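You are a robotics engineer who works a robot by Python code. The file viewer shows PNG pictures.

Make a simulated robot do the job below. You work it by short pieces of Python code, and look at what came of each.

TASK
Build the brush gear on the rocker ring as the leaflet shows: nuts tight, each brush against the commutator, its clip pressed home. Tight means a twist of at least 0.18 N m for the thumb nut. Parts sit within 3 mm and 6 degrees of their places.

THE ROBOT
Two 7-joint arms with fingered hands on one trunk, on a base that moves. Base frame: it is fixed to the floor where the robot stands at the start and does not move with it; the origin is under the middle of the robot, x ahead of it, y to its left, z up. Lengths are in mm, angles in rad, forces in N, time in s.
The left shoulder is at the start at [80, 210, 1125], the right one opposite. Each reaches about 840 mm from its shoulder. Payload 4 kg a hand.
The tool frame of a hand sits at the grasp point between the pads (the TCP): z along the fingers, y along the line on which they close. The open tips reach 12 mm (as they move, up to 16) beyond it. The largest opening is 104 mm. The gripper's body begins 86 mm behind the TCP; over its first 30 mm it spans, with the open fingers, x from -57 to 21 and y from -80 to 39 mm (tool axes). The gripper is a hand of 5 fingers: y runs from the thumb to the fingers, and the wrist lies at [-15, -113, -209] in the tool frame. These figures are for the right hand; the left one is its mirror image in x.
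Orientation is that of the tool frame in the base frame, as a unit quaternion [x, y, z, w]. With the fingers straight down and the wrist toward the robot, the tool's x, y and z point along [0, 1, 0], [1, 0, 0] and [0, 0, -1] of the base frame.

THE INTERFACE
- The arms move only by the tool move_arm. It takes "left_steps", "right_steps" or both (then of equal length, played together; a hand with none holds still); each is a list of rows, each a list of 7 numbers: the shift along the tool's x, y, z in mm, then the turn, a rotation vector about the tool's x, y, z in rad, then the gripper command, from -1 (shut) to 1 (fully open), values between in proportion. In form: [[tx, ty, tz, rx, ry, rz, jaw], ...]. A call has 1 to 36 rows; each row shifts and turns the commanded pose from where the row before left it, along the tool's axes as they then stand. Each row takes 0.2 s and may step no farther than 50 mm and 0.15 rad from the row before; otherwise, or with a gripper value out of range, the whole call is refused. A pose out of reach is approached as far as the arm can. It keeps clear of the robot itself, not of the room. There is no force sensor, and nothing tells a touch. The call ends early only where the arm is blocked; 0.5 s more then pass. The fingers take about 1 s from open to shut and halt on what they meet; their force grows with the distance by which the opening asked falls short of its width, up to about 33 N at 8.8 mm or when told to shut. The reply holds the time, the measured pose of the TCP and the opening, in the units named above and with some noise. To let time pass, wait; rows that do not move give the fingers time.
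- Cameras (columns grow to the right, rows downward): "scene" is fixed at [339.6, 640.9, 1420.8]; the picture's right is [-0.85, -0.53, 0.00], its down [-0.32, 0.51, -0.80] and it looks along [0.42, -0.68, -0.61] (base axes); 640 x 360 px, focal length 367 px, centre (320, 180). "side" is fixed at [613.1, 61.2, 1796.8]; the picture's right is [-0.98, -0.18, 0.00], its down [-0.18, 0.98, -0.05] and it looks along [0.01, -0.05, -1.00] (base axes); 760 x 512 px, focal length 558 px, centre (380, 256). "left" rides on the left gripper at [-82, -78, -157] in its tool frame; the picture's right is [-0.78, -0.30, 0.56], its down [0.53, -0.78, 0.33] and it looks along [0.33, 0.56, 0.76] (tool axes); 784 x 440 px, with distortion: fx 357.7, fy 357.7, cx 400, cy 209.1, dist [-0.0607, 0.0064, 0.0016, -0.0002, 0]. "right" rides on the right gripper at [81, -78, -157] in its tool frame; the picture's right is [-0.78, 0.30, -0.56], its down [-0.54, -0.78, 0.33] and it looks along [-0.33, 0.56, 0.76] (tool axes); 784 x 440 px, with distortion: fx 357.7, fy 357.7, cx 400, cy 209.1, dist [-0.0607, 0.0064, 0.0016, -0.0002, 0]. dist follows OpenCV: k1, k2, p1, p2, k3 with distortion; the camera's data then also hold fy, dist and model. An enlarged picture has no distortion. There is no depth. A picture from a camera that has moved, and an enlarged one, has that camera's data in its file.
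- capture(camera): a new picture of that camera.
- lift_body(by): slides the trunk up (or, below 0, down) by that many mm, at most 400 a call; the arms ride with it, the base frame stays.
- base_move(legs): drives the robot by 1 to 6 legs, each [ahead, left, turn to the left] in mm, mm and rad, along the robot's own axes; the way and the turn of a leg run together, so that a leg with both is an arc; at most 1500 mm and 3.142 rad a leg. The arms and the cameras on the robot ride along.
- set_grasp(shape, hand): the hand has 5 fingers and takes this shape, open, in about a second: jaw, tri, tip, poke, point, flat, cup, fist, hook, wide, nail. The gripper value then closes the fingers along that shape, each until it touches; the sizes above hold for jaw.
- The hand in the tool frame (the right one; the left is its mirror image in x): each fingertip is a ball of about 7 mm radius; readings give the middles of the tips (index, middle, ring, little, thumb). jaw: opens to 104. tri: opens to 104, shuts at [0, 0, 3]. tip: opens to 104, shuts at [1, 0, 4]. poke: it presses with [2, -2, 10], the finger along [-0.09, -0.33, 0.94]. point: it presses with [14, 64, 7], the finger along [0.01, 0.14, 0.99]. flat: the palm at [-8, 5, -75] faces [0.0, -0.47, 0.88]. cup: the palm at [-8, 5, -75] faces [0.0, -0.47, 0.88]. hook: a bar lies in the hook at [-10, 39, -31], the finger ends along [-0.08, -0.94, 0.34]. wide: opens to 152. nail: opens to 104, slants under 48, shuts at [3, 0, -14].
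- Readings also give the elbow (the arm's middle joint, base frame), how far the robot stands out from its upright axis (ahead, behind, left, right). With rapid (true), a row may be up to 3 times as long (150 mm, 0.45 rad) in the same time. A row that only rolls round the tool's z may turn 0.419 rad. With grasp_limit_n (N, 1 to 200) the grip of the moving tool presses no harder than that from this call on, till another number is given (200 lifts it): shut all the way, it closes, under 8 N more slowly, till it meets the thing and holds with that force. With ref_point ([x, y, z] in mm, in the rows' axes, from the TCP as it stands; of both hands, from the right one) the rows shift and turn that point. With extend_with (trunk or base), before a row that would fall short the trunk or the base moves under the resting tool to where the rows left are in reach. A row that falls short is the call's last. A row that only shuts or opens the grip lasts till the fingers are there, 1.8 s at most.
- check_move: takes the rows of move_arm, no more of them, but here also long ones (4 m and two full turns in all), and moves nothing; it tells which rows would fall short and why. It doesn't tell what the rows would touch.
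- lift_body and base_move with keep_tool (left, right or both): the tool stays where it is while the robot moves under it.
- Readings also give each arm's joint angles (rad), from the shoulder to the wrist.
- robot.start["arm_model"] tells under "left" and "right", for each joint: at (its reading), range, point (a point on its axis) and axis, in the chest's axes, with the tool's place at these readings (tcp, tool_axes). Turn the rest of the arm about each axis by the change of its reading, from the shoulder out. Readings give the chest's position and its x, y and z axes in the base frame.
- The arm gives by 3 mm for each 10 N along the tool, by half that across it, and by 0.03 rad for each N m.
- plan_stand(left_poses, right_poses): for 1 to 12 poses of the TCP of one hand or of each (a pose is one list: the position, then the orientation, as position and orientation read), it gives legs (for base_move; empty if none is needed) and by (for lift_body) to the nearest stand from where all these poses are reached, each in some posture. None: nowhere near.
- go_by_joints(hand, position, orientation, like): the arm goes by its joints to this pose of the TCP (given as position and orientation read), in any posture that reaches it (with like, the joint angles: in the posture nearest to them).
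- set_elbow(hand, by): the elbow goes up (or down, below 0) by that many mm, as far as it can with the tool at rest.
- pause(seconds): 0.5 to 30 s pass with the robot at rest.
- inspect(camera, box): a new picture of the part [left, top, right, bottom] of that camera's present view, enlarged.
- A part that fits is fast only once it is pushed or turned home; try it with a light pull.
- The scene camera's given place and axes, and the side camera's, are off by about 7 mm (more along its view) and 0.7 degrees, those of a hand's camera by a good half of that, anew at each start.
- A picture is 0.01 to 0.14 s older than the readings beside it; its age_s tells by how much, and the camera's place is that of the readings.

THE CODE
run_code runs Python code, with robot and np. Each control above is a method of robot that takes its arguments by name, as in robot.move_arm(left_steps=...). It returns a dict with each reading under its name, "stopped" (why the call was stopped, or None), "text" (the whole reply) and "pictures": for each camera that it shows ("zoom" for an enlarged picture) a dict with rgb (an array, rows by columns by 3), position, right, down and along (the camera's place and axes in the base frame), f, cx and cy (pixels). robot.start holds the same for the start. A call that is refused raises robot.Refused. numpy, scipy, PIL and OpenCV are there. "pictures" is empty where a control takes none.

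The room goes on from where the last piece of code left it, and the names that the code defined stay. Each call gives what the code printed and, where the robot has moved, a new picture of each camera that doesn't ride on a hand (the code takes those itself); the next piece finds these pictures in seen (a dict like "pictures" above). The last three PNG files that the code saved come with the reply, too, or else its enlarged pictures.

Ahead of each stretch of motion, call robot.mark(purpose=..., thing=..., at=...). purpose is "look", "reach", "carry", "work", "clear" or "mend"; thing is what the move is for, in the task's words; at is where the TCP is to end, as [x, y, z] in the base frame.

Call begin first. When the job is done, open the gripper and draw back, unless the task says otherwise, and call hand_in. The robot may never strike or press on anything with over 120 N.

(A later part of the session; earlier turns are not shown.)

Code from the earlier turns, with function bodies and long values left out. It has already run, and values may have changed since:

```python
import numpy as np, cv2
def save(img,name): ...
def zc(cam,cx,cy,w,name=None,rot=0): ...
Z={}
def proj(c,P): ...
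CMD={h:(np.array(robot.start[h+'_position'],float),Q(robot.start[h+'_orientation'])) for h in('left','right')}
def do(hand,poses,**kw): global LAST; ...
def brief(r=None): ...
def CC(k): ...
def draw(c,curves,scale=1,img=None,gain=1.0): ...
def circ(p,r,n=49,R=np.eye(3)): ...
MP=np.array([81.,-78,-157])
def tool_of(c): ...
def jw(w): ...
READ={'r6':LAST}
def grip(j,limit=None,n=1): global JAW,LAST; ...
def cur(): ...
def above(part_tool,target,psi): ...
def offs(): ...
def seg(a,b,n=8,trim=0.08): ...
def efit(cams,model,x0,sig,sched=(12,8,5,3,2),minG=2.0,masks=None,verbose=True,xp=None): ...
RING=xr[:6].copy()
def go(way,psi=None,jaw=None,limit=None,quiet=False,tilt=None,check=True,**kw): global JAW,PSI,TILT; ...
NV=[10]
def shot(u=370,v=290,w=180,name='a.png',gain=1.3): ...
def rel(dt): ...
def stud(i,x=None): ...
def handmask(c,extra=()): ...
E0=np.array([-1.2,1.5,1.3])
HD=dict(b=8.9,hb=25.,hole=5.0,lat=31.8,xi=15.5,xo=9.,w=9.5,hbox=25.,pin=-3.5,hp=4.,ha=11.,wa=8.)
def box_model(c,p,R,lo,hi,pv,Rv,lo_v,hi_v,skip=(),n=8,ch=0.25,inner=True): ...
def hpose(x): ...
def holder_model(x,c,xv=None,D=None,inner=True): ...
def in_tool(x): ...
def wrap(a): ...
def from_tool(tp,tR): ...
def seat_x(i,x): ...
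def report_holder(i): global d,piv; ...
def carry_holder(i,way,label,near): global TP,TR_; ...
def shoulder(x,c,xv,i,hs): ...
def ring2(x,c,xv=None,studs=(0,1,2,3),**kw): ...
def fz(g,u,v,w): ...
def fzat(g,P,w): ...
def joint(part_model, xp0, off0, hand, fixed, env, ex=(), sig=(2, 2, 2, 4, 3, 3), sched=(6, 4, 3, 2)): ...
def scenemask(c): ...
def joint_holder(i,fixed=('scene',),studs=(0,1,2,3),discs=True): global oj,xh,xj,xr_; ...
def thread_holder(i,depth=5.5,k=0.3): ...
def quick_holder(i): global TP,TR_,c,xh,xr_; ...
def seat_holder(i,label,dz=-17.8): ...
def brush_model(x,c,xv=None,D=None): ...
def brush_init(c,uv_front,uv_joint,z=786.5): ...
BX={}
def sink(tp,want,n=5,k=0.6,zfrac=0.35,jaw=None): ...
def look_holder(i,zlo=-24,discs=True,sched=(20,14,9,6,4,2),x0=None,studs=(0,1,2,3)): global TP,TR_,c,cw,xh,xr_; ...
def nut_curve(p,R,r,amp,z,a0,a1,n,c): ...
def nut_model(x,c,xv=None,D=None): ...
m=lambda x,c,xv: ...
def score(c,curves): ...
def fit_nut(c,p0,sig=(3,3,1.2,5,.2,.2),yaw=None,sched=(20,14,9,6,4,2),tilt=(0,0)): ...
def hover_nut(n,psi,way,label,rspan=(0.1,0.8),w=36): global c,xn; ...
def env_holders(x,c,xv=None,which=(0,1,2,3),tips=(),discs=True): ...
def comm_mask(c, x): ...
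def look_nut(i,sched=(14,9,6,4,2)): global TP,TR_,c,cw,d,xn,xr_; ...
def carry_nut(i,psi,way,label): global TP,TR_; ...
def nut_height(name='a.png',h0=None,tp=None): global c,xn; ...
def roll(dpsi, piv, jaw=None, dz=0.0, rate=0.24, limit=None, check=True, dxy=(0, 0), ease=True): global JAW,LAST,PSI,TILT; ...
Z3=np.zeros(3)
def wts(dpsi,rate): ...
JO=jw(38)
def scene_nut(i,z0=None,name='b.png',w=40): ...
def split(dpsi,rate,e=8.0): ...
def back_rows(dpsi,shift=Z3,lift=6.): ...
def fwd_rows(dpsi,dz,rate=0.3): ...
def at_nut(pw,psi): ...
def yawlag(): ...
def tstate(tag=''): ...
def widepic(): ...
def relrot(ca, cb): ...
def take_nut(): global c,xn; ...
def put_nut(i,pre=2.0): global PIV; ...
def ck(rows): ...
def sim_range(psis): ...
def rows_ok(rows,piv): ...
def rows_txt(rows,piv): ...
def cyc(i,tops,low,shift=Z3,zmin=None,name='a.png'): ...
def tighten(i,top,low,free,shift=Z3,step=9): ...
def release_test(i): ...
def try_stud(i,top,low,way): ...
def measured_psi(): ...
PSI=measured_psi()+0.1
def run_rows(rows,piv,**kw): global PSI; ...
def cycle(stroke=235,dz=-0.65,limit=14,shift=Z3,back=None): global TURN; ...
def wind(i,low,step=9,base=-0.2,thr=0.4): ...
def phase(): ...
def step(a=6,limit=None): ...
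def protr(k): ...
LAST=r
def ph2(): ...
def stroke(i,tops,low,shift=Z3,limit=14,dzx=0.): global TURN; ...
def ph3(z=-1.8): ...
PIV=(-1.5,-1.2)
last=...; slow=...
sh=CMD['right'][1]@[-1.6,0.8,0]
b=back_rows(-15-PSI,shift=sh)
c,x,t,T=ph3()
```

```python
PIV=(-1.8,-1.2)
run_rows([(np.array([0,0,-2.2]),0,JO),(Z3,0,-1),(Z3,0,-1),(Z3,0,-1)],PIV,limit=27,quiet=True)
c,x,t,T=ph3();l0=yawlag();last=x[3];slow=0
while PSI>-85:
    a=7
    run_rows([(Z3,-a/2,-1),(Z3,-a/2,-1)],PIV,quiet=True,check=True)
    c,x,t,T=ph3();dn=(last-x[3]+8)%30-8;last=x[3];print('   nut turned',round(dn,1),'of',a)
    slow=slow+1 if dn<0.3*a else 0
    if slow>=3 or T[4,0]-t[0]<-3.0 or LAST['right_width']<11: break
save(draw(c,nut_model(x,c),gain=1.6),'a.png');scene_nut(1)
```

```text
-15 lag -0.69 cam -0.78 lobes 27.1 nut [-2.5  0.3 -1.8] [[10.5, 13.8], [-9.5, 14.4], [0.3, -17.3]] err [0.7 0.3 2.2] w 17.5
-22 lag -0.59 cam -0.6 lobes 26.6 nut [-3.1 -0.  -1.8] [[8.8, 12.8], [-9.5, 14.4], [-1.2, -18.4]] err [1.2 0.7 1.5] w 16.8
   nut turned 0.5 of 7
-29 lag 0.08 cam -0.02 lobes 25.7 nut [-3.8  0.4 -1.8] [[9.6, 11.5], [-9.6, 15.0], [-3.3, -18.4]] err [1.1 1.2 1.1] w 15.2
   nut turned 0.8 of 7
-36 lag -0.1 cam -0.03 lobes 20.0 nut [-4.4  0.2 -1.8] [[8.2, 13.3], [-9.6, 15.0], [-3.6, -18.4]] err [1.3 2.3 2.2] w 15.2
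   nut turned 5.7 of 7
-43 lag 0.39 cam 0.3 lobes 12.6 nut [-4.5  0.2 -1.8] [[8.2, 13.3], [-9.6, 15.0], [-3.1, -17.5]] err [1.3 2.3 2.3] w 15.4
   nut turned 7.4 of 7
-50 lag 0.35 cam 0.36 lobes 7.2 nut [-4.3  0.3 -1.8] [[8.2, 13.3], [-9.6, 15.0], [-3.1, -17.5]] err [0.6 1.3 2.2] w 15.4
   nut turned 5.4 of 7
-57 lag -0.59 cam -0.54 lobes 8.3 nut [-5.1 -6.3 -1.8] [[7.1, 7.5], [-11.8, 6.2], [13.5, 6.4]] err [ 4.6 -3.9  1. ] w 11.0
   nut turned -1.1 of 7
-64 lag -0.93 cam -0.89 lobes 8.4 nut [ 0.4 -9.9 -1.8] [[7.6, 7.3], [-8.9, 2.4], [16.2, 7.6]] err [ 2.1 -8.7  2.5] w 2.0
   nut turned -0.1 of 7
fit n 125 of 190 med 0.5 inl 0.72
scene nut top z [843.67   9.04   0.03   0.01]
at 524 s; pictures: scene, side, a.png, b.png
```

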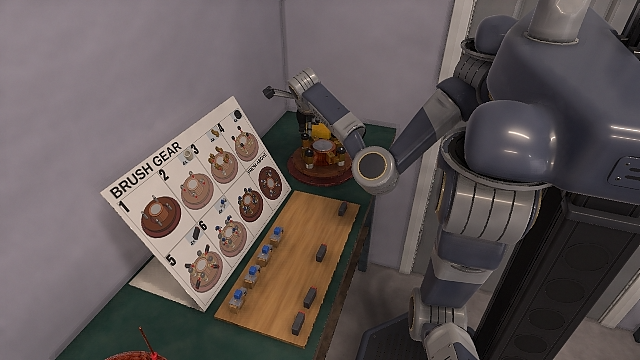

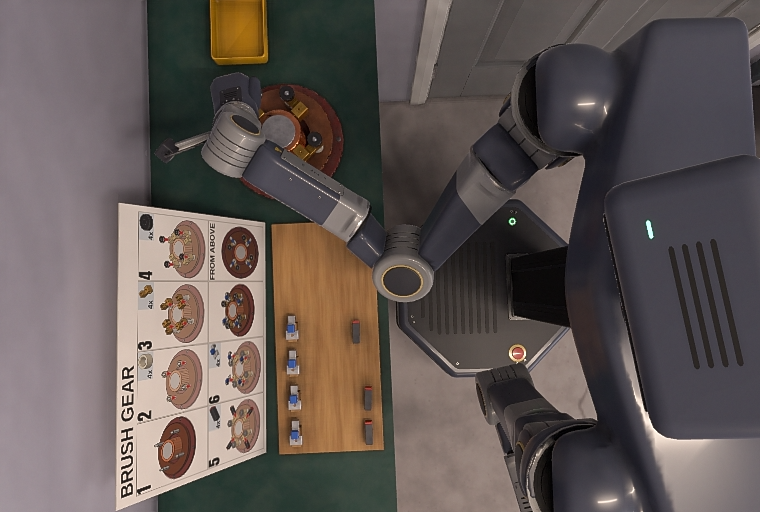

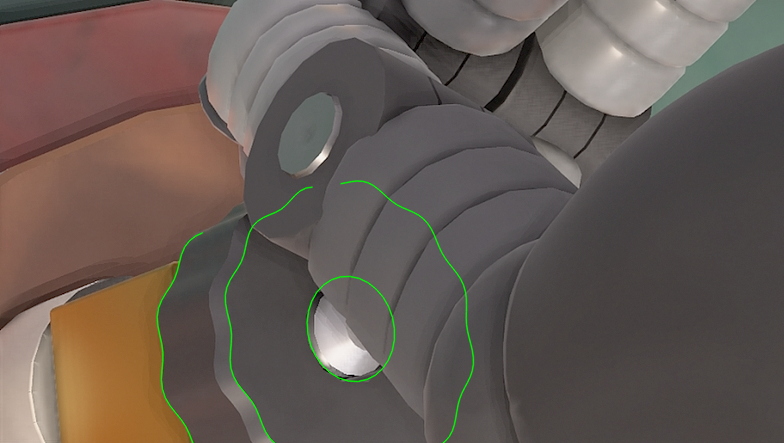

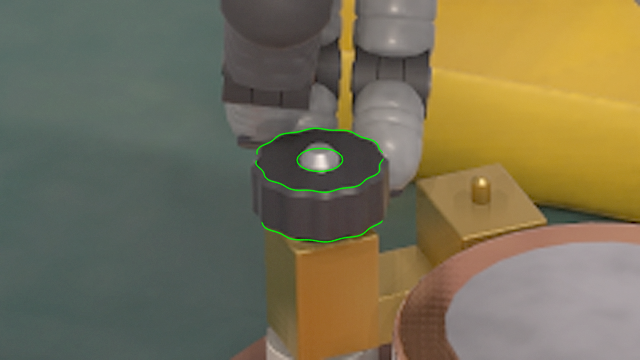

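```python
print(LAST['right_fingertips']);NUTS=[0,3,2,1]
robot.mark(purpose='mend',thing='free the hand from the last thumb nut',at=[907,-188,875])
e=offs();p=cur()+[e[0]+0.5,e[1]-2,0]
R=CMD['right'][1]
do('right',[(p+[0,0,1],R,-1),(p+[0,0,8],R,-1),(p+[0,0,20],R,-1),(p+[0,0,30],R,jw(20)),(p+[0,0,36],R,jw(45))],grasp_limit_n=200);JAW=jw(45);brief()
print(LAST['right_fingertips']);x=scene_nut(1);c=shot(340,270,380)
```

```text
[[7.6, 7.3, 4.1], [-8.9, 2.4, 2.2], [-25.0, -4.5, -64.7], [-37.1, -5.9, -70.0], [16.2, 7.6, -5.1]]
t 525.4 P [ 907.  -188.6  874.8] err [0.4 0.9 0.2] rot err deg [ 0.25 -0.06 -0.57] w 37.9 tips [9.0, 28.1, 4.0] [1.1, -29.7, 3.0] elbow [597.4, 26.0, 967.2] q [-0.65  1.05  1.1   1.5  -1.38 -1.44  0.68]
[[9.0, 28.1, 4.0], [-9.2, 27.6, 3.7], [-24.5, -6.0, -58.0], [-35.9, -7.8, -62.7], [1.1, -29.7, 3.0]]
fit n 174 of 190 med 0.5 inl 0.74
scene nut top z [843.52   8.82   0.04   0.03]
at 525 s; pictures: scene, side, b.png, a.png
```

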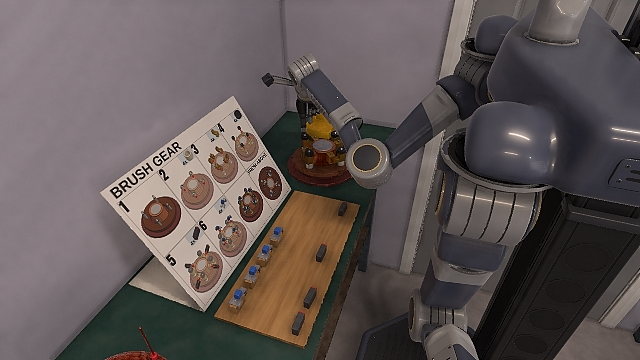

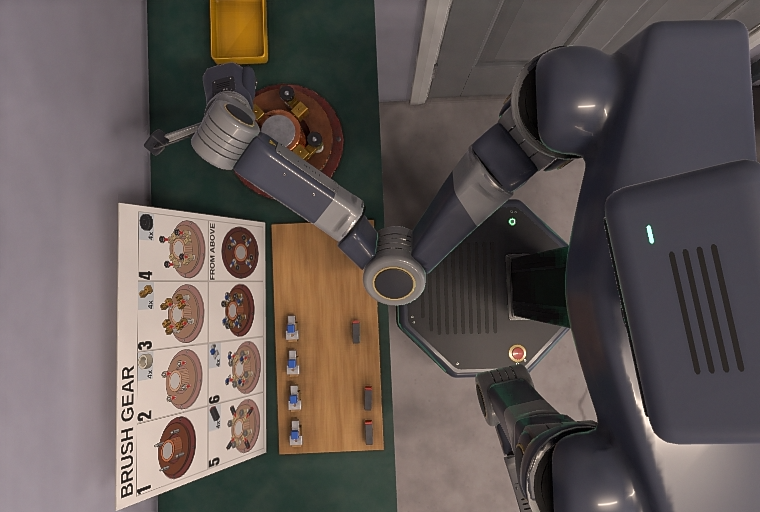

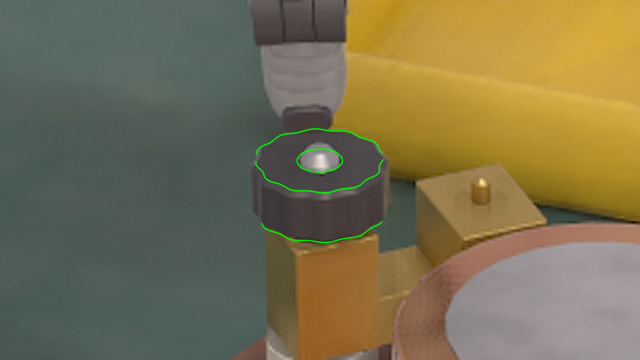

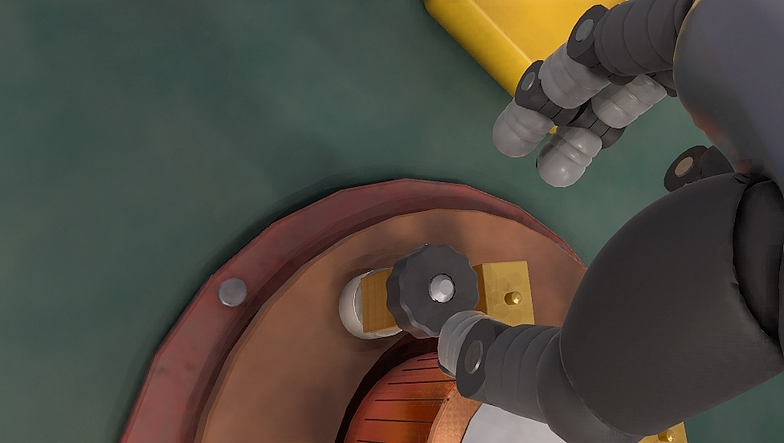

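```python
a=zc('side',240,428,90);b=zc('side',238,370,90);d_=zc('side',238,312,90);e_=zc('side',240,255,90)
R90=lambda k:np.rot90(k['rgb'],-1)
im=np.hstack([draw(k,[],img=np.ascontiguousarray(R90(k)),gain=1.2) for k in (a,b)]);save(im,'a.png')
im=np.hstack([draw(k,[],img=np.ascontiguousarray(R90(k)),gain=1.2) for k in (d_,e_)]);save(im,'b.png')
save(np.vstack([draw(zc('scene',255,270,130),[],gain=1.4),draw(zc('scene',310,290,130),[],gain=1.4)]),'c.png')
```

```text
at 525 s; pictures: a.png, b.png, c.png
```

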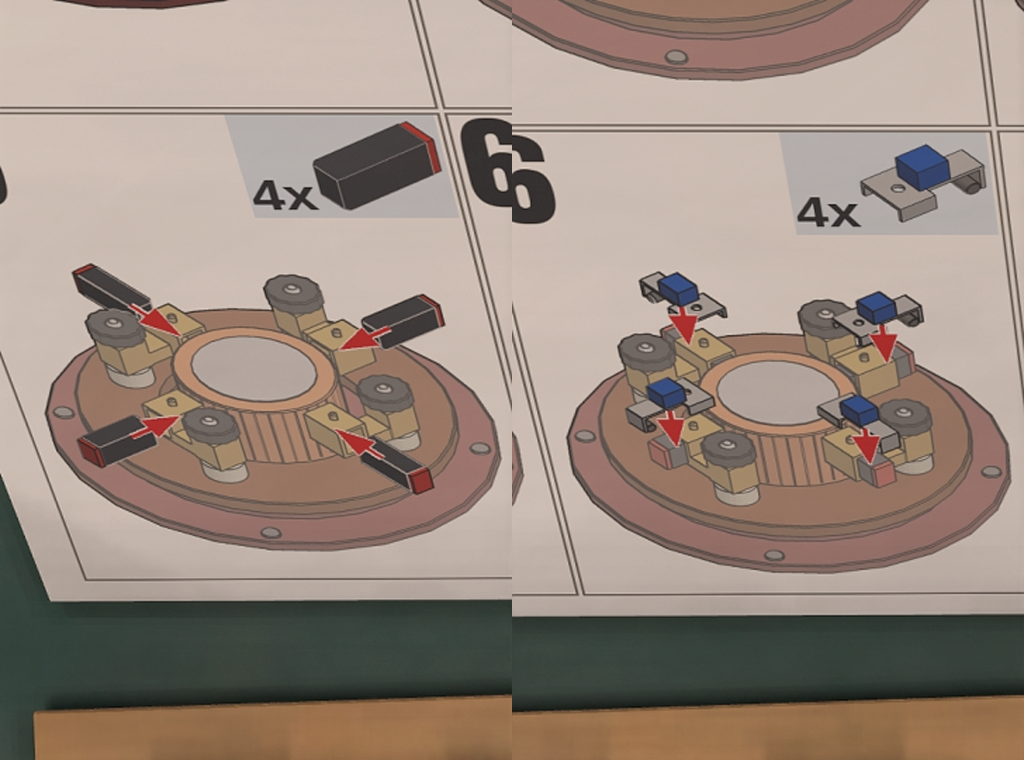

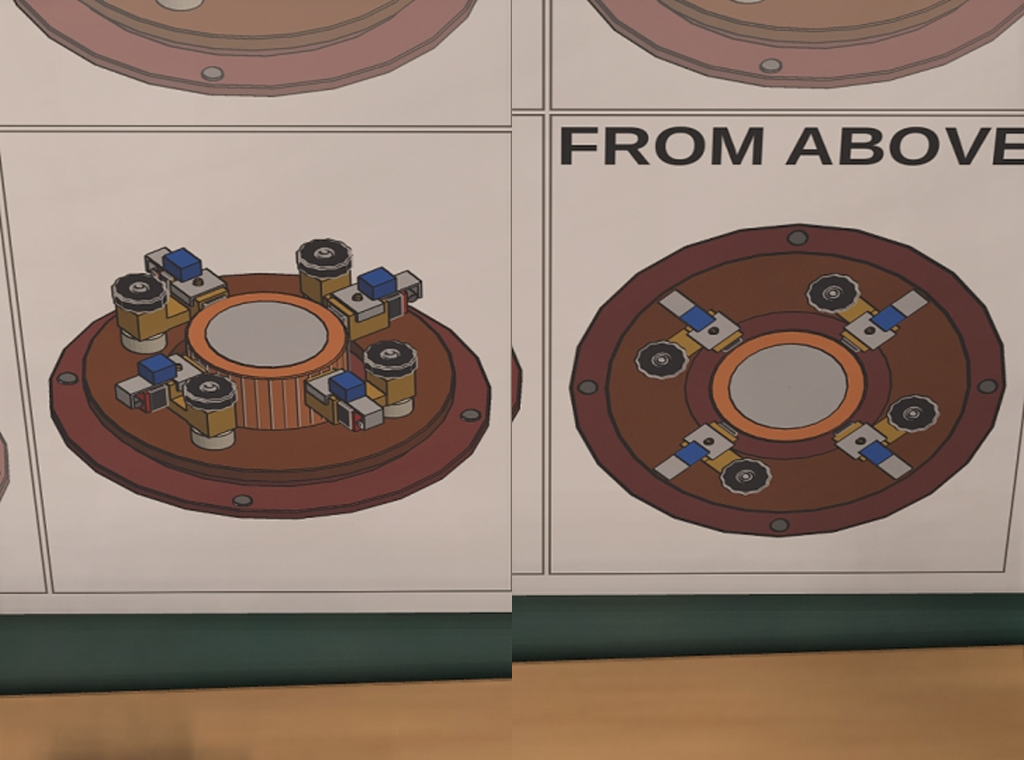

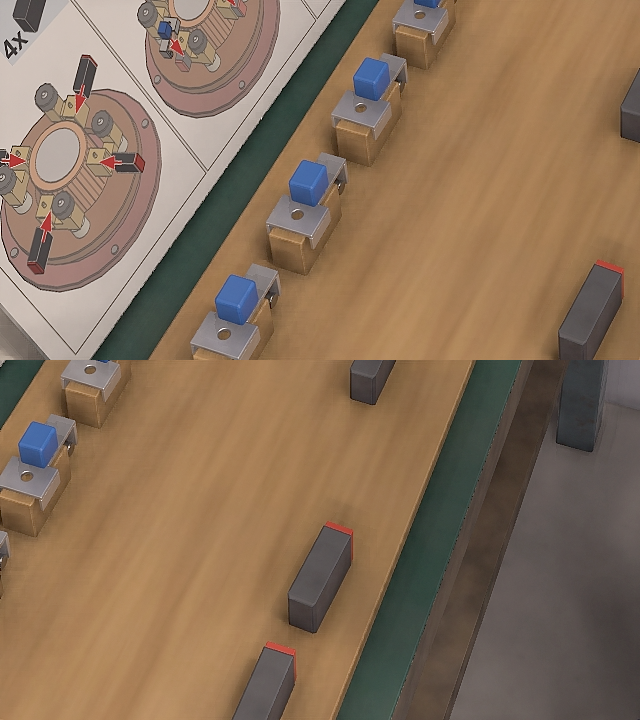

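```python
print([k for k in Z if not (k[1:].isdigit() or k.endswith('_w'))]);print(BX)
# which stored hand views show a brush or a box mouth from close by
for k in Z:
    if not k.startswith('r'): continue
    c=CC(k);H,W=c['rgb'].shape[:2]
    for n,b in BX.items():
        p=np.array(b[:3])-19*np.r_[np.cos(np.radians(b[3])),np.sin(np.radians(b[3])),0];z=(p-c['position'])@c['along']
        if z<50: continue
        u,v=proj(c,p)[0]
        if 40<u<W-40 and 40<v<H-40 and c['f']/z>2.2: print(k,n,round(u),round(v),round(c['f']/z,1))
```

```text
['r_ring', 'r_b1', 'l_b1', 's_ring', 's_b1', 's_b2', 'c_b1', 'c_b2', 'r_under', 'l_under', 'c_under', 'r_b2', 'l_b2', 's_b3', 'r2_a', 'r2_leaf', 'r2_ring', 'r2_clip', 'r3_full', 'r3_a', 'r3_b', 'r3_c', 'c_ring', 'r3_t', 'r4_t', 'c_hand', 'r5_full', 'r5_t', 'r6_t', 'r6_a', 'r6_b', 'r6_c', 'r7_t', 'r8_t', 'c_8', 's_8', 'r8_z', 'r8_s1', 'r8_s4', 'r8_s2', 'r8_c', 'r9_t', 'r10_t', 'r_clipA', 'r_brA', 'r_hB', 'r_hC']
{'3': array([599.01331348, 244.42293468, 786.50554643, -80.33924729,  -0.00176808,   0.00730853]), '4': array([587.5577189 , 303.98964735, 786.50460717, -77.01946075,  -0.00923408,   0.01386062]), '1': array([675.91883806, -26.06002859, 786.49894425, -80.04103786,  -0.0052722 ,  -0.00688118]), '2': array([644.29100604, 132.28983099, 786.51125185, -78.39571004,  -0.00928172,  -0.00693005])}
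r_b1 2 177 184 2.6
r_b2 3 214 233 3.6
r_b2 2 723 398 3.0
r3_a 1 740 286 5.6
r3_c 2 481 370 4.9
r3_t 1 542 239 4.0
r4_t 1 543 240 4.0
r5_t 1 456 204 2.3
r6_t 1 622 201 6.3
r6_w 1 663 345 2.3
r6_w 2 288 155 3.2
r6_b 2 518 371 5.8
r11 2 63 139 8.9
r12 2 126 82 9.7
r19 1 261 89 8.0
r_brA 1 550 257 7.1
r_hC 3 425 355 4.4
r_hC 4 173 244 5.0
r69 2 115 299 8.8
r70 2 109 310 11.2
at 525 s; pictures: none, as the robot has not moved
```

```python
save(np.vstack([draw(CC(k),[],gain=1.5) for k in ('r_brA','r_hC','r70')]),'a.png')
ims=[]
for i in (0,3):
    p,R=hpose(seat_x(i,RING));m=p+R@[8.45,-31.7,-12.5];u=fzat('scene',m,25);ims.append(draw(u,[],gain=1.7))
save(np.vstack(ims),'b.png')
save(np.vstack([draw(CC(k),[],gain=1.5) for k in ('r_hB','r99','r_clipA')]),'c.png')
```

```text
at 525 s; pictures: a.png, b.png, c.png
```

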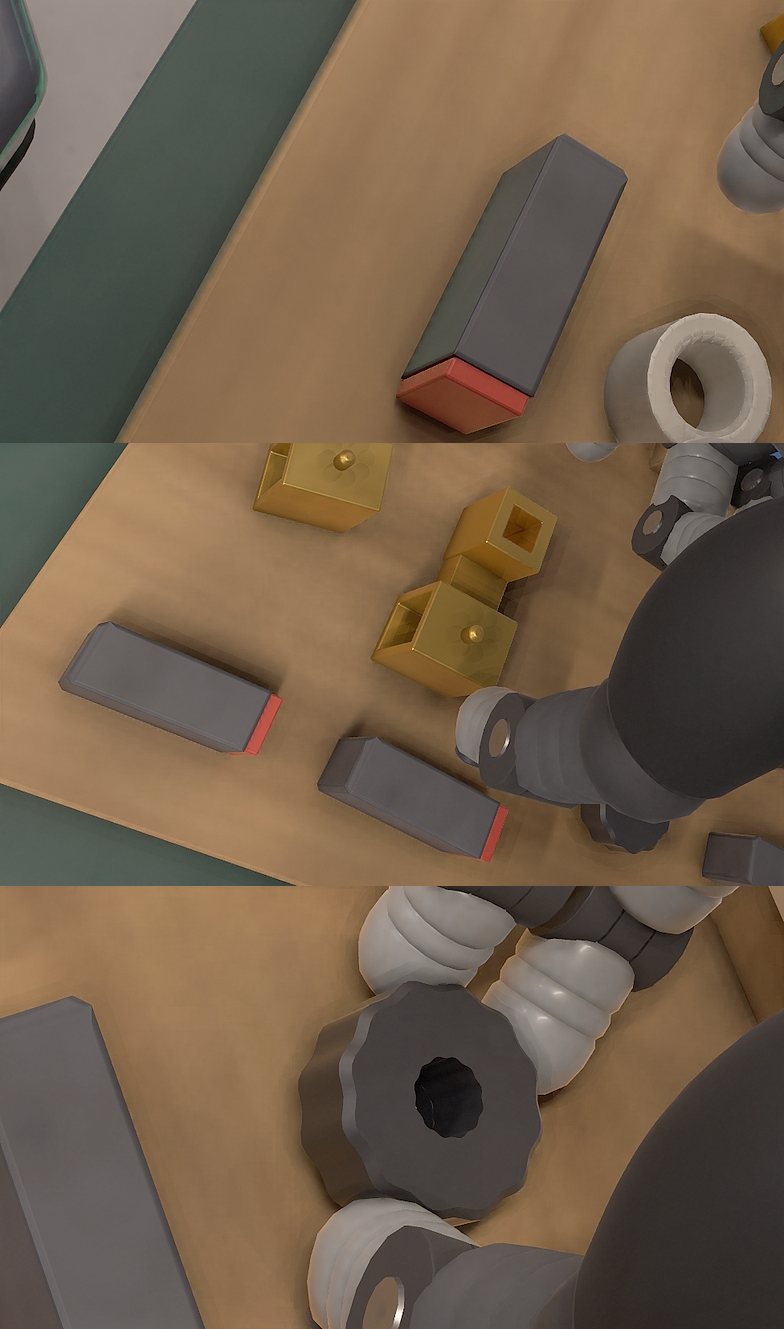

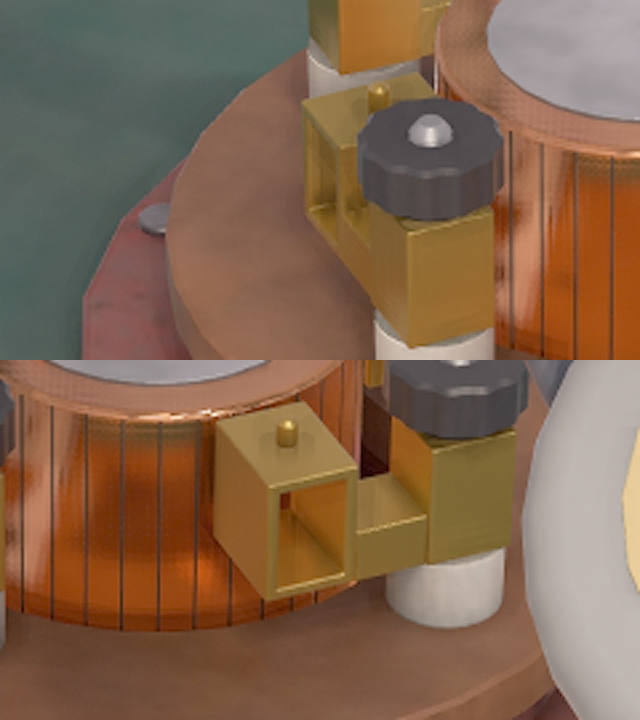

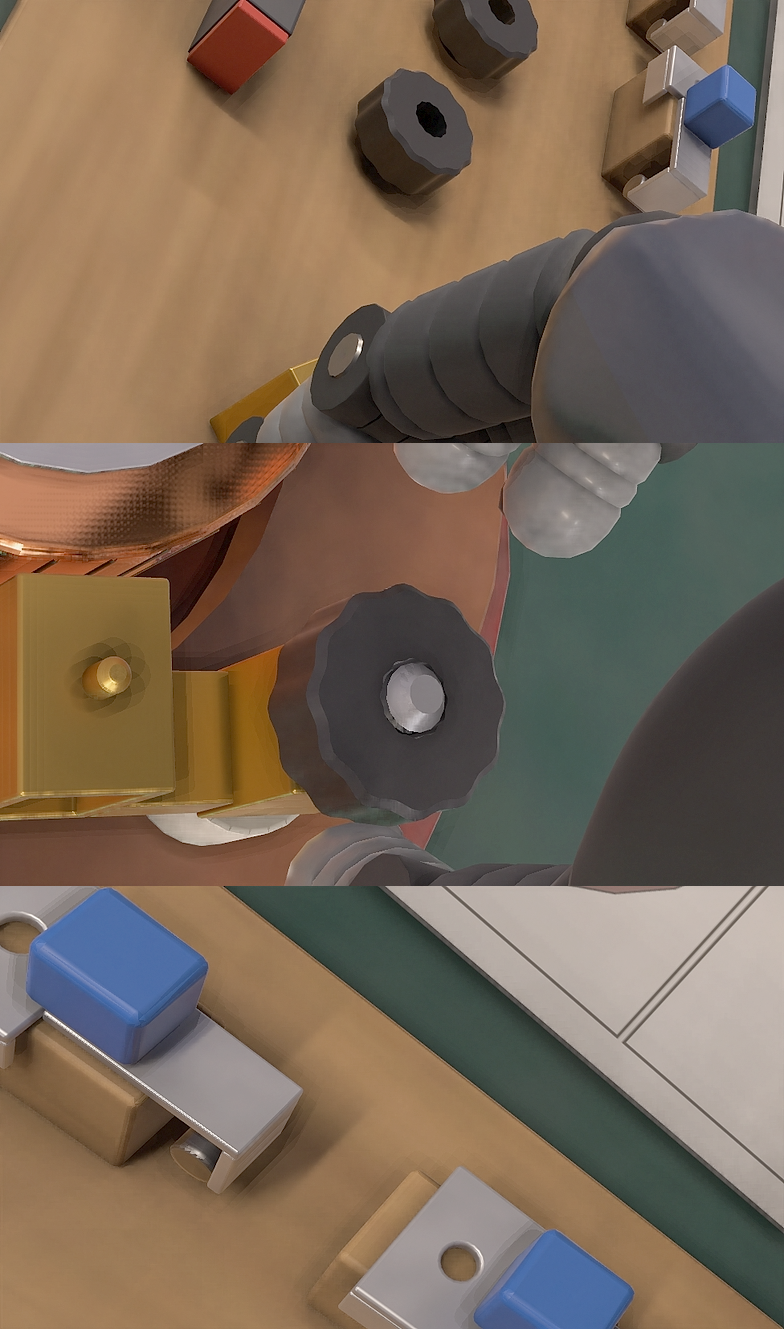

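```python
def poly_edges(c,p,R,V,F,pv,Rv,Vv,skip=(),n=8,inner=True):
    # convex body: V vertices, F faces (counter-clockwise from outside)
    d=Rv.T@(c['position']-pv);cen=Vv.mean(0);vis=[];nrm=[]
    for f in F:
        nn=np.cross(Vv[f[1]]-Vv[f[0]],Vv[f[2]]-Vv[f[0]]);nn/=np.linalg.norm(nn)
        if nn@(Vv[f[0]]-cen)<0: nn=-nn
        w=d-Vv[f[0]];vis.append(nn@w/np.linalg.norm(w)>0.03);nrm.append(nn)
    E={}
    for i,f in enumerate(F):
        for a,b in zip(f,f[1:]+f[:1]): E.setdefault((min(a,b),max(a,b)),[]).append(i)
    out=[]
    for (a,b),fs in E.items():
        nv=sum(vis[i] for i in fs)
        if nv==0 or (nv==2 and not inner) or (a,b) in skip: continue
        L=np.linalg.norm(Vv[a]-Vv[b])
        if L<4: continue
        out.append(seg(p+R@V[a],p+R@V[b],max(4,int(L/2.2)),0.1))
    return out
def rect(x,w,z0,z1): return [[x,-w,z0],[x,w,z0],[x,w,z1],[x,-w,z1]]
def prism_faces(k):
    F=[[0,1,2,3],[4*k-4,4*k-3,4*k-2,4*k-1]]
    for s in range(k-1):
        for i in range(4): F.append([4*s+i,4*s+(i+1)%4,4*s+4+(i+1)%4,4*s+4+i])
    return F
BD=dict(L=37.5,w=6.3,h=19.5,c=1.5,cl=1.5,cap=3.3,wc=5.9,hc=0.5)
def bverts(D):
    return (np.array(rect(-D['L'],D['w']-D['c'],-D['h']+D['c'],-D['c'])+rect(-D['L']+D['cl'],D['w'],-D['h'],0)+rect(0,D['w'],-D['h'],0),float),
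            np.array(rect(0,D['wc'],-D['h']+D['hc'],-D['hc'])+rect(D['cap'],D['wc'],-D['h']+D['hc'],-D['hc']),float))
BD0=dict(BD)
def brush_model(x,c,xv=None,D=None,cap=True,inner=True):
    D=D or BD;p,R=hpose(x);pv,Rv=hpose(x if xv is None else xv);g,r=bverts(D);gv,rv=bverts(BD0)
    out=poly_edges(c,p,R,g,prism_faces(3),pv,Rv,gv,skip=[(8,9)],inner=inner)
    if cap: out+=poly_edges(c,p,R,r,prism_faces(2),pv,Rv,rv,skip=[(0,1),(1,2),(2,3),(0,3)],inner=inner)
    return out
keys=list(BD);views=[('r_brA','1'),('r_hC','3'),('r_hC','4'),('r70','2'),('r69','2'),('r6_t','1'),('r3_c','2'),('r6_b','2')]
cams=[dict(CC(k),vi=j) for j,(k,n) in enumerate(views)]
X0=[]
for c,(k,n) in zip(cams,views):
    x=efit([c],brush_model,np.r_[BX[n][:2],767.5+BD['h'],BX[n][3],0,0],[3,3,1,2,.1,.1],sched=(20,14,9,6,4),masks=[handmask(c)],minG=1.0,verbose=False);X0.append(x[:4])
def mm(x,c,xv):
    j=c['vi'];D=dict(zip(keys,x[:8]));return brush_model(np.r_[x[8+4*j:12+4*j],0,0],c,np.r_[xv[8+4*j:12+4*j],0,0],D)
x=efit(cams,mm,np.r_[[BD[k] for k in keys],np.ravel(X0)],[1,.4,1.5,.6,.6,.6,.4,.4]+[2,2,.8,1]*len(cams),sched=(5,4,3,2,2),masks=[handmask(c) for c in cams],minG=1.0)
print(dict(zip(keys,x[:8].round(2))),x[8:].reshape(-1,4).round(1))
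save(np.vstack([draw(c,mm(x,c,x),gain=1.5) for c in (cams[0],cams[1],cams[3])]),'a.png');xb=x
```

```text
fit n 547 of 847 med 0.24 inl 0.96
{'L': np.float64(37.2), 'w': np.float64(6.25), 'h': np.float64(20.08), 'c': np.float64(0.88), 'cl': np.float64(1.23), 'cap': np.float64(2.61), 'wc': np.float64(5.98), 'hc': np.float64(0.29)} [[675.8 -25.6 785.8 -80.1]
 [599.2 244.5 786.2 -80.7]
 [587.9 304.2 785.8 -77. ]
 [643.1 132.3 785.3 -78.4]
 [643.8 132.8 786.5 -78.4]
 [675.4 -27.7 787.1 -80.8]
 [643.1 132.3 786.5 -78.5]
 [643.4 132.5 787.9 -78.4]]
at 525 s; pictures: a.png
```

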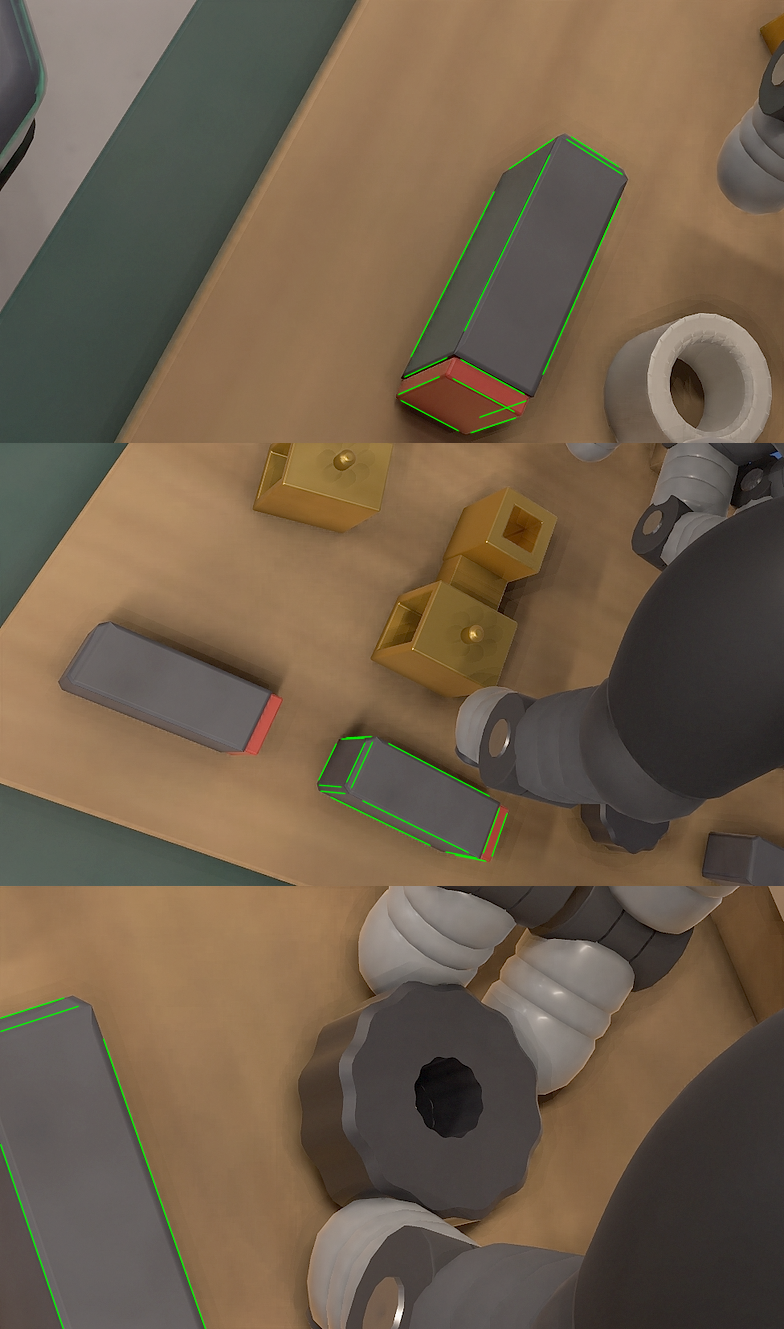

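```python
BD=dict(zip(keys,map(float,xb[:8])));BD0=dict(BD)
def mouth(x,tw,z0,z1,xx=None):
    p,R=hpose(x);V=np.array(rect(HD['xo'] if xx is None else xx,tw,z0,z1))+[0,-HD['lat'],0]
    return [seg(p+R@V[i],p+R@V[(i+1)%4],8,0.15) for i in range(4)]
p,R=hpose(seat_x(3,RING));u=fzat('scene',p+R@[8.45,-25,-12.5],25)
def mt(x,c,xv): 
    return holder_model(np.r_[x[:4],0,0],c,np.r_[xv[:4],0,0])[:-4]+mouth(np.r_[x[:4],0,0],x[4],x[5],x[6])
x=efit([u],mt,np.r_[seat_x(3,RING)[:4],6.8,-23,-2.1],[1,1,1,3,1,1,1],sched=(6,4,3,2,2),minG=1.0);print(x.round(2),seat_x(3,RING).round(2))
save(draw(u,mt(x,u,x),gain=1.6,scale=2),'a.png')
# hand views of the box mouth
for k in Z:
    if not k.startswith('r') or k not in READ or READ[k]['t']<135: continue
    c=CC(k);H,W=c['rgb'].shape[:2]
    for i in range(4):
        p,R=hpose(seat_x(i,RING));m=p+R@[8.45,-31.7,-12.5];w=c['position']-m;z=-w@c['along'];cs=(w@R[:,0])/np.linalg.norm(w)
        if z<50 or cs<0.3: continue
        uu,v=proj(c,m)[0]
        if 40<uu<W-40 and 40<v<H-40 and c['f']/z>3: print(k,i,round(uu),round(v),round(c['f']/z,1),round(cs,2))
```

```text
fit n 139 of 168 med 0.52 inl 0.72
[ 769.55 -169.65  829.95  146.26    7.67  -23.94   -2.18] [ 769.63 -169.79  830.02  148.01    0.      0.  ]
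r66 0 111 47 9.1 0.48
r67 0 103 60 9.2 0.48
r68 0 80 52 9.1 0.47
r74 3 238 74 7.5 0.4
r79 2 133 113 7.6 0.41
at 525 s; pictures: a.png
```

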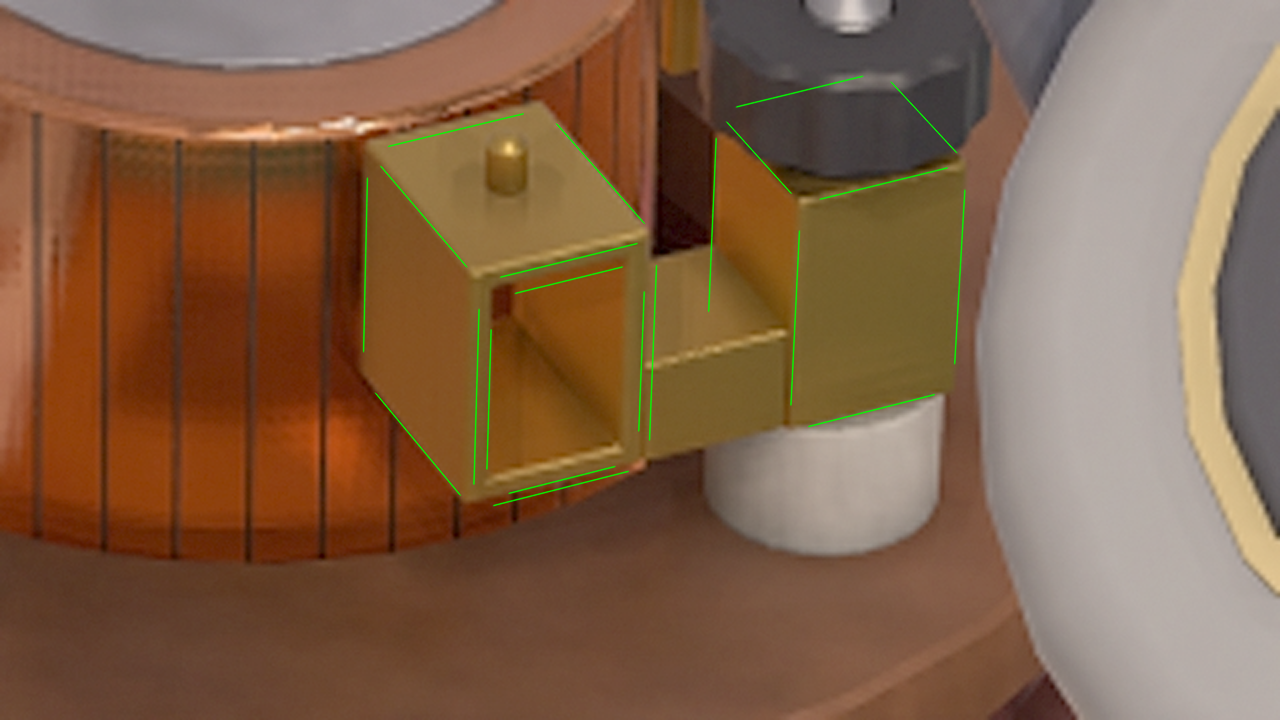

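```python
BX={'1':np.array([675.7,-26.3,786.4,-80.3,0,0]),'2':np.array([643.3,132.4,786.4,-78.4,0,0]),'3':np.array([599.2,244.5,786.4,-80.7,0,0]),'4':np.array([587.9,304.2,786.4,-77.0,0,0])}
GB=np.array([-1.6,-0.5,-2.5])   # where the brush's joint point should sit in the tool
def fit_brush(c,x0,sig=(2.5,2.5,.8,2,.15,.15),sched=(20,14,9,6,4,3,2)):
    x=efit([c],brush_model,x0,sig,sched=sched,masks=[handmask(c)],minG=1.0);tp,tR=in_tool(x)
    print('brush',x.round(2),'in tool',tp.round(2),'yaw-psi',round(wrap(x[3]+90-PSI),2));return x
def hover_brush(n,way,label,rspan=(0.1,0.8)):
    global c,xb
    psi=BX[n][3]+90;tg=above(GB,BX[n][:3]+[0,0,24],psi)-E0*[1,1,0]
    robot.mark(purpose='reach',thing=label,at=[tg[0],tg[1],784])
    go(way+[tg+[0,0,45],tg],psi,jw(30),jspan=(0.1,0.5),rspan=rspan,tilt=(0,0),limit=200)
    c=shot(345,275,200,name=None);xb=fit_brush(c,BX[n]);save(draw(c,brush_model(xb,c),gain=1.5),'a.png')
robot.mark(purpose='reach',thing='first brush',at=[676,-24,784])
LAST=robot.set_grasp(shape='tip',hand='right');JAW=1.0;print(LAST['right_fingertips'])
hover_brush('1',[cur()+[-25,20,22],(760,-85,895)],'first brush')
```

```text
[[1.3, 58.4, 3.1], [-8.9, -4.0, -42.9], [-25.6, -7.2, -55.0], [-35.9, -7.7, -62.0], [0.0, -58.9, 1.9]]
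t 530.3 P [678.5 -23.1 809.6] err [1.4 3.  1.7] rot err deg [ 0.18 -0.15 -0.37] w 30.0 tips [0.0, 22.1, 3.3] [0.7, -23.9, 3.5] elbow [439.3, -256.4, 834.8] q [-1.52 -0.22  0.89  2.31 -0.25 -1.66  0.64]
fit n 101 of 113 med 0.21 inl 0.9
brush [675.02 -26.22 785.4  -79.8    0.02  -0.  ] in tool [-2.46 -4.59 23.63] yaw-psi 0.5
at 530 s; pictures: scene, side, a.png
```

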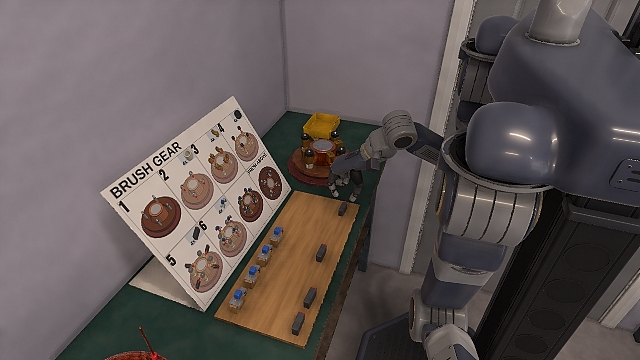

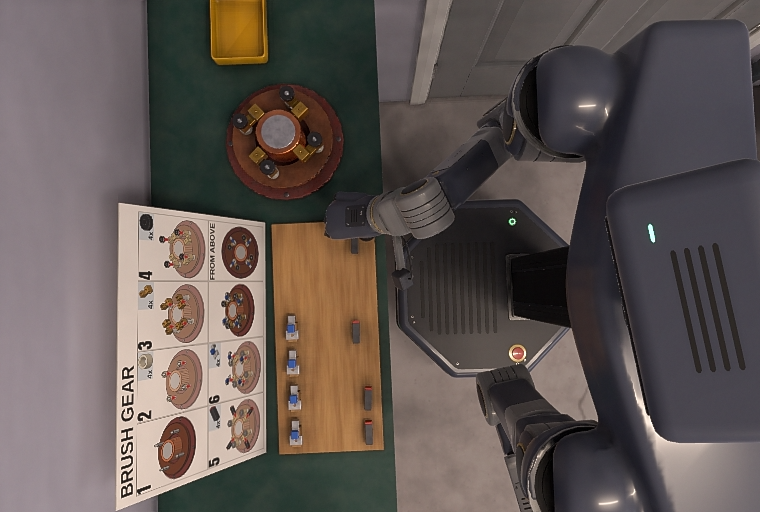

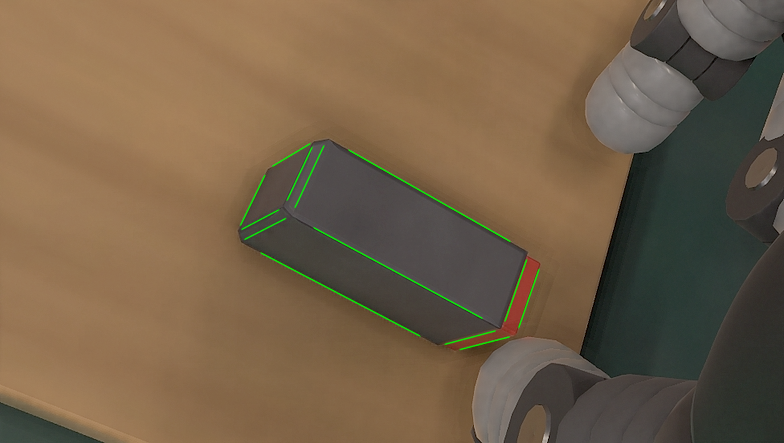

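```python
def box_only(x,c,xv=None,inner=True):
    p,R=hpose(x);pv,Rv=hpose(x if xv is None else xv);b=([-HD['xi'],-HD['lat']-HD['w'],-HD['hb']],[HD['xo'],-HD['lat']+HD['w'],0])
    return box_model(c,p,R,*b,pv,Rv,*b,skip=[((1,1),(2,0))],inner=inner)
def nutmask(c,ids=(0,1,2,3),comm=False):
    H,W=c['rgb'].shape[:2];m=np.zeros((H,W),np.uint8)
    for j in ids:
        pts=np.vstack([circ(np.r_[stud(j)[:2],z],13.6,24) for z in (832.5,844)]);cv2.fillConvexPoly(m,cv2.convexHull(proj(c,pts).astype(np.int32)),1)
    return m>0
sink(in_tool(xb)[0],GB,k=0.3,n=5)
c=shot(360,280,180,name=None);xb=fit_brush(c,np.r_[xb[:2],786,xb[3:]],sched=(14,9,6,4,3,2));save(draw(c,brush_model(xb,c),gain=1.5),'a.png')
HX={};ims=[]
for i in range(4):
    x0=seat_x(i,RING);p,R=hpose(x0);m=p+R@[-3,-20,-8];u=fzat('side',m,45);v=fzat('scene',m,32)
    HX[i]=efit([u,v],lambda x,c,xv:holder_model(x,c,xv)[:-4],x0,[.4,.4,.3,3,.05,.05],sched=(6,4,3,2),masks=[nutmask(u),nutmask(v)],minG=1.5);print(i,(HX[i]-x0).round(2))
    ims.append(np.hstack([draw(u,holder_model(HX[i],u)[:-4],gain=1.5)[76:436,130:630],draw(v,holder_model(HX[i],v)[:-4],gain=1.5)]))
save(np.vstack(ims),'b.png')
```

```text
t 531.6 P [676.6 -25.  784.6] err [2.6 2.2 2.7] rot err deg [ 0.18 -0.15 -0.37] w 30.0 tips [0.0, 22.1, 3.3] [0.7, -23.9, 3.5] elbow [440.4, -289.4, 843.2] q [-1.49 -0.33  0.78  2.27 -0.23 -1.57  0.78]
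fit n 113 of 113 med 0.25 inl 0.95
brush [675.38 -27.16 785.17 -79.86   0.04   0.04] in tool [-1.79 -0.84 -2.65] yaw-psi 0.44
fit n 148 of 272 med 0.7 inl 0.65
0 [ 0.1  -0.09 -0.42 -0.8   0.    0.  ]
fit n 148 of 272 med 0.55 inl 0.71
1 [-0.2  -0.11 -0.48 -2.57  0.    0.  ]
fit n 135 of 272 med 0.54 inl 0.79
2 [-0.12  0.02 -0.47 -1.73 -0.    0.01]
fit n 157 of 272 med 0.59 inl 0.73
3 [-0.15  0.38  0.   -2.06  0.01 -0.  ]
at 532 s; pictures: scene, side, a.png, b.png
```

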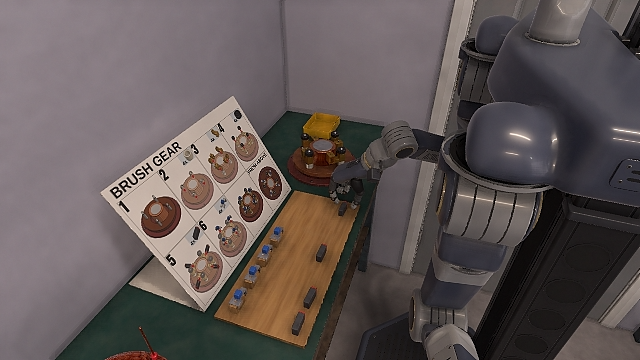

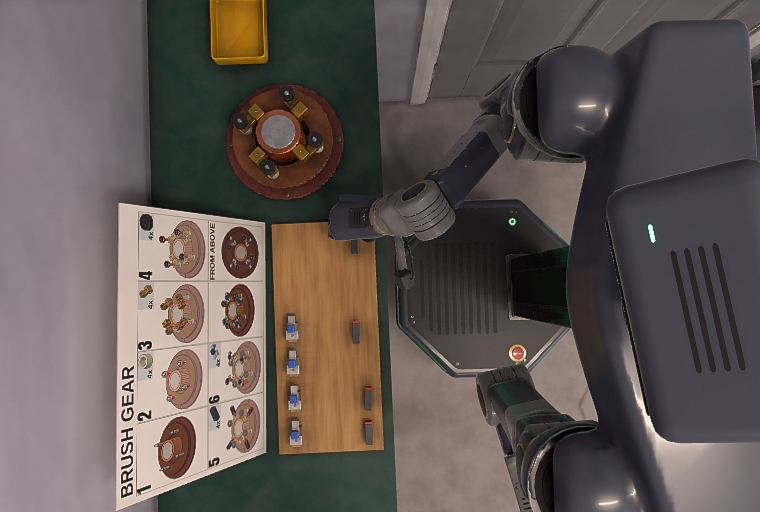

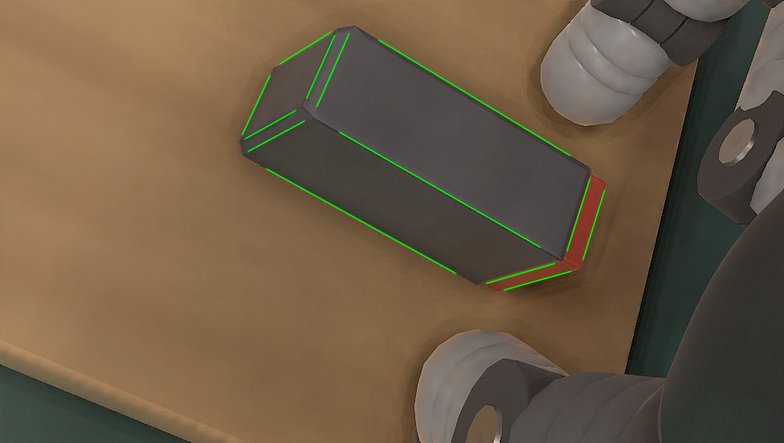

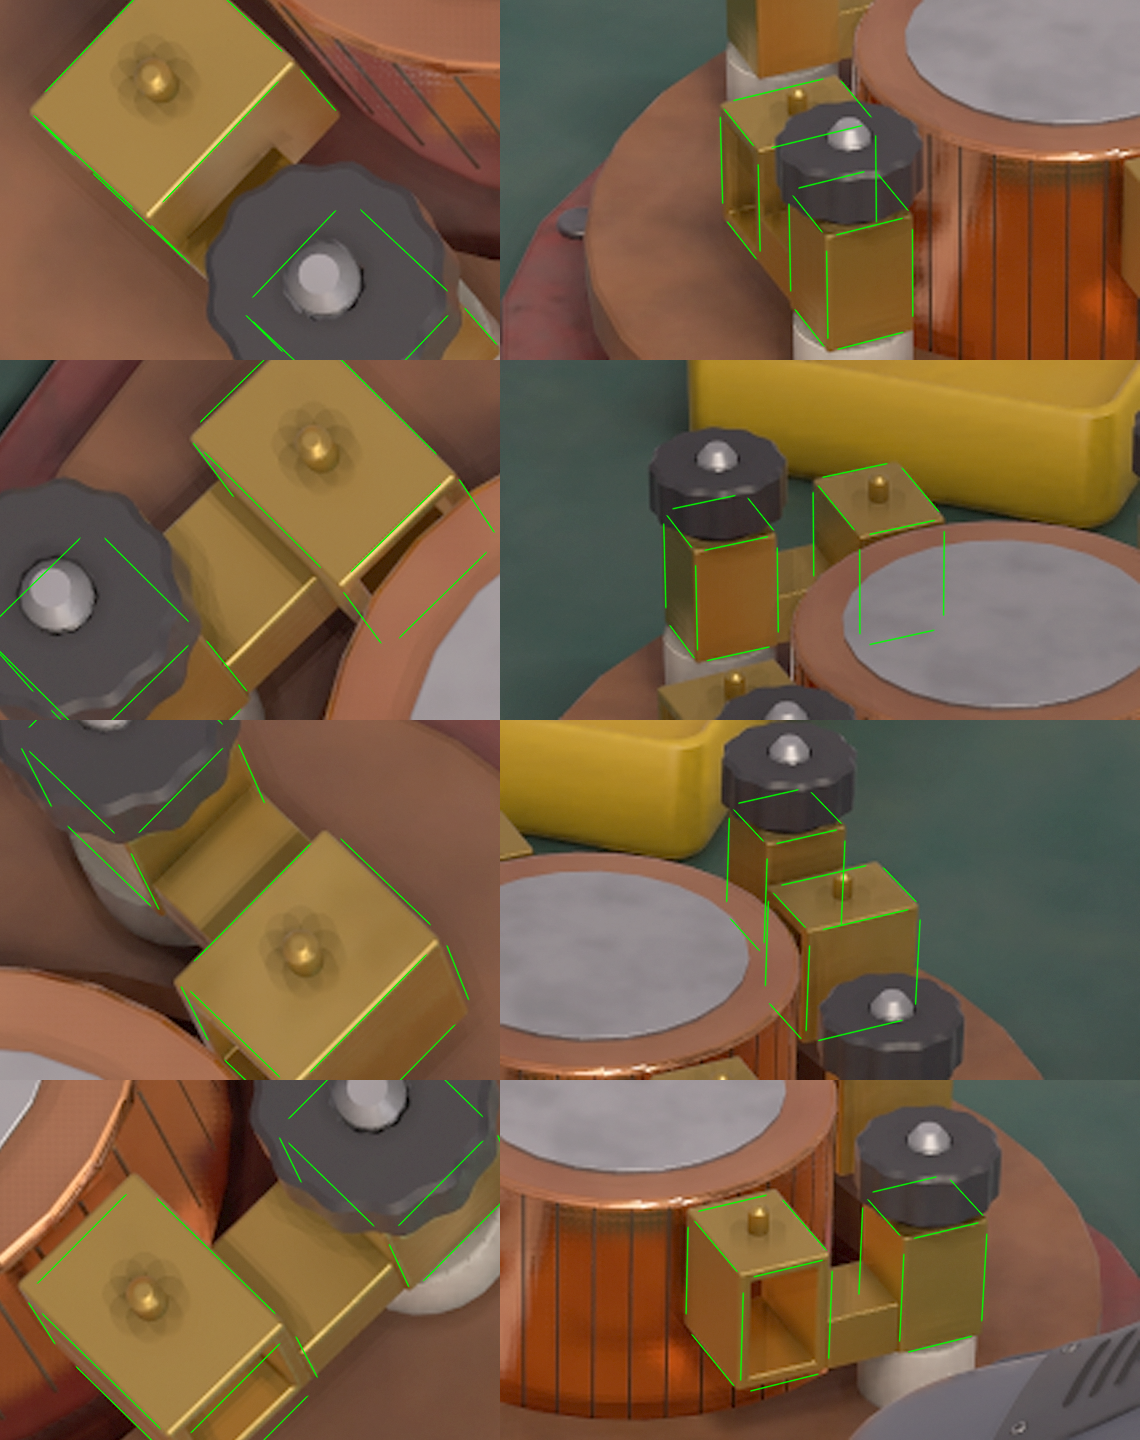

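```python
grip(-1,18,3)
c=shot(360,275,170,name=None);xb=fit_brush(c,from_tool(*in_tool(xb)) if False else np.r_[xb[:2],786,xb[3:]],sig=(2,2,.8,4,2,2),sched=(14,9,6,4,3,2));save(draw(c,brush_model(xb,c),gain=1.5),'a.png');print(LAST['right_fingertips'])
```

```text
grip w 6.8 [[1.2, 7.1, 4.7], [-7.7, -3.6, -53.0], [-0.2, -13.7, 3.5]] None
fit n 79 of 113 med 0.29 inl 0.85
brush [673.53 -26.42 786.02 -78.83  -0.37   0.21] in tool [-2.04 -2.76 -3.35] yaw-psi 1.47
[[1.2, 7.1, 4.7], [-7.7, -3.6, -53.0], [-25.1, -6.7, -60.6], [-36.4, -8.1, -66.8], [-0.2, -13.7, 3.5]]
at 533 s; pictures: scene, side, a.png
```

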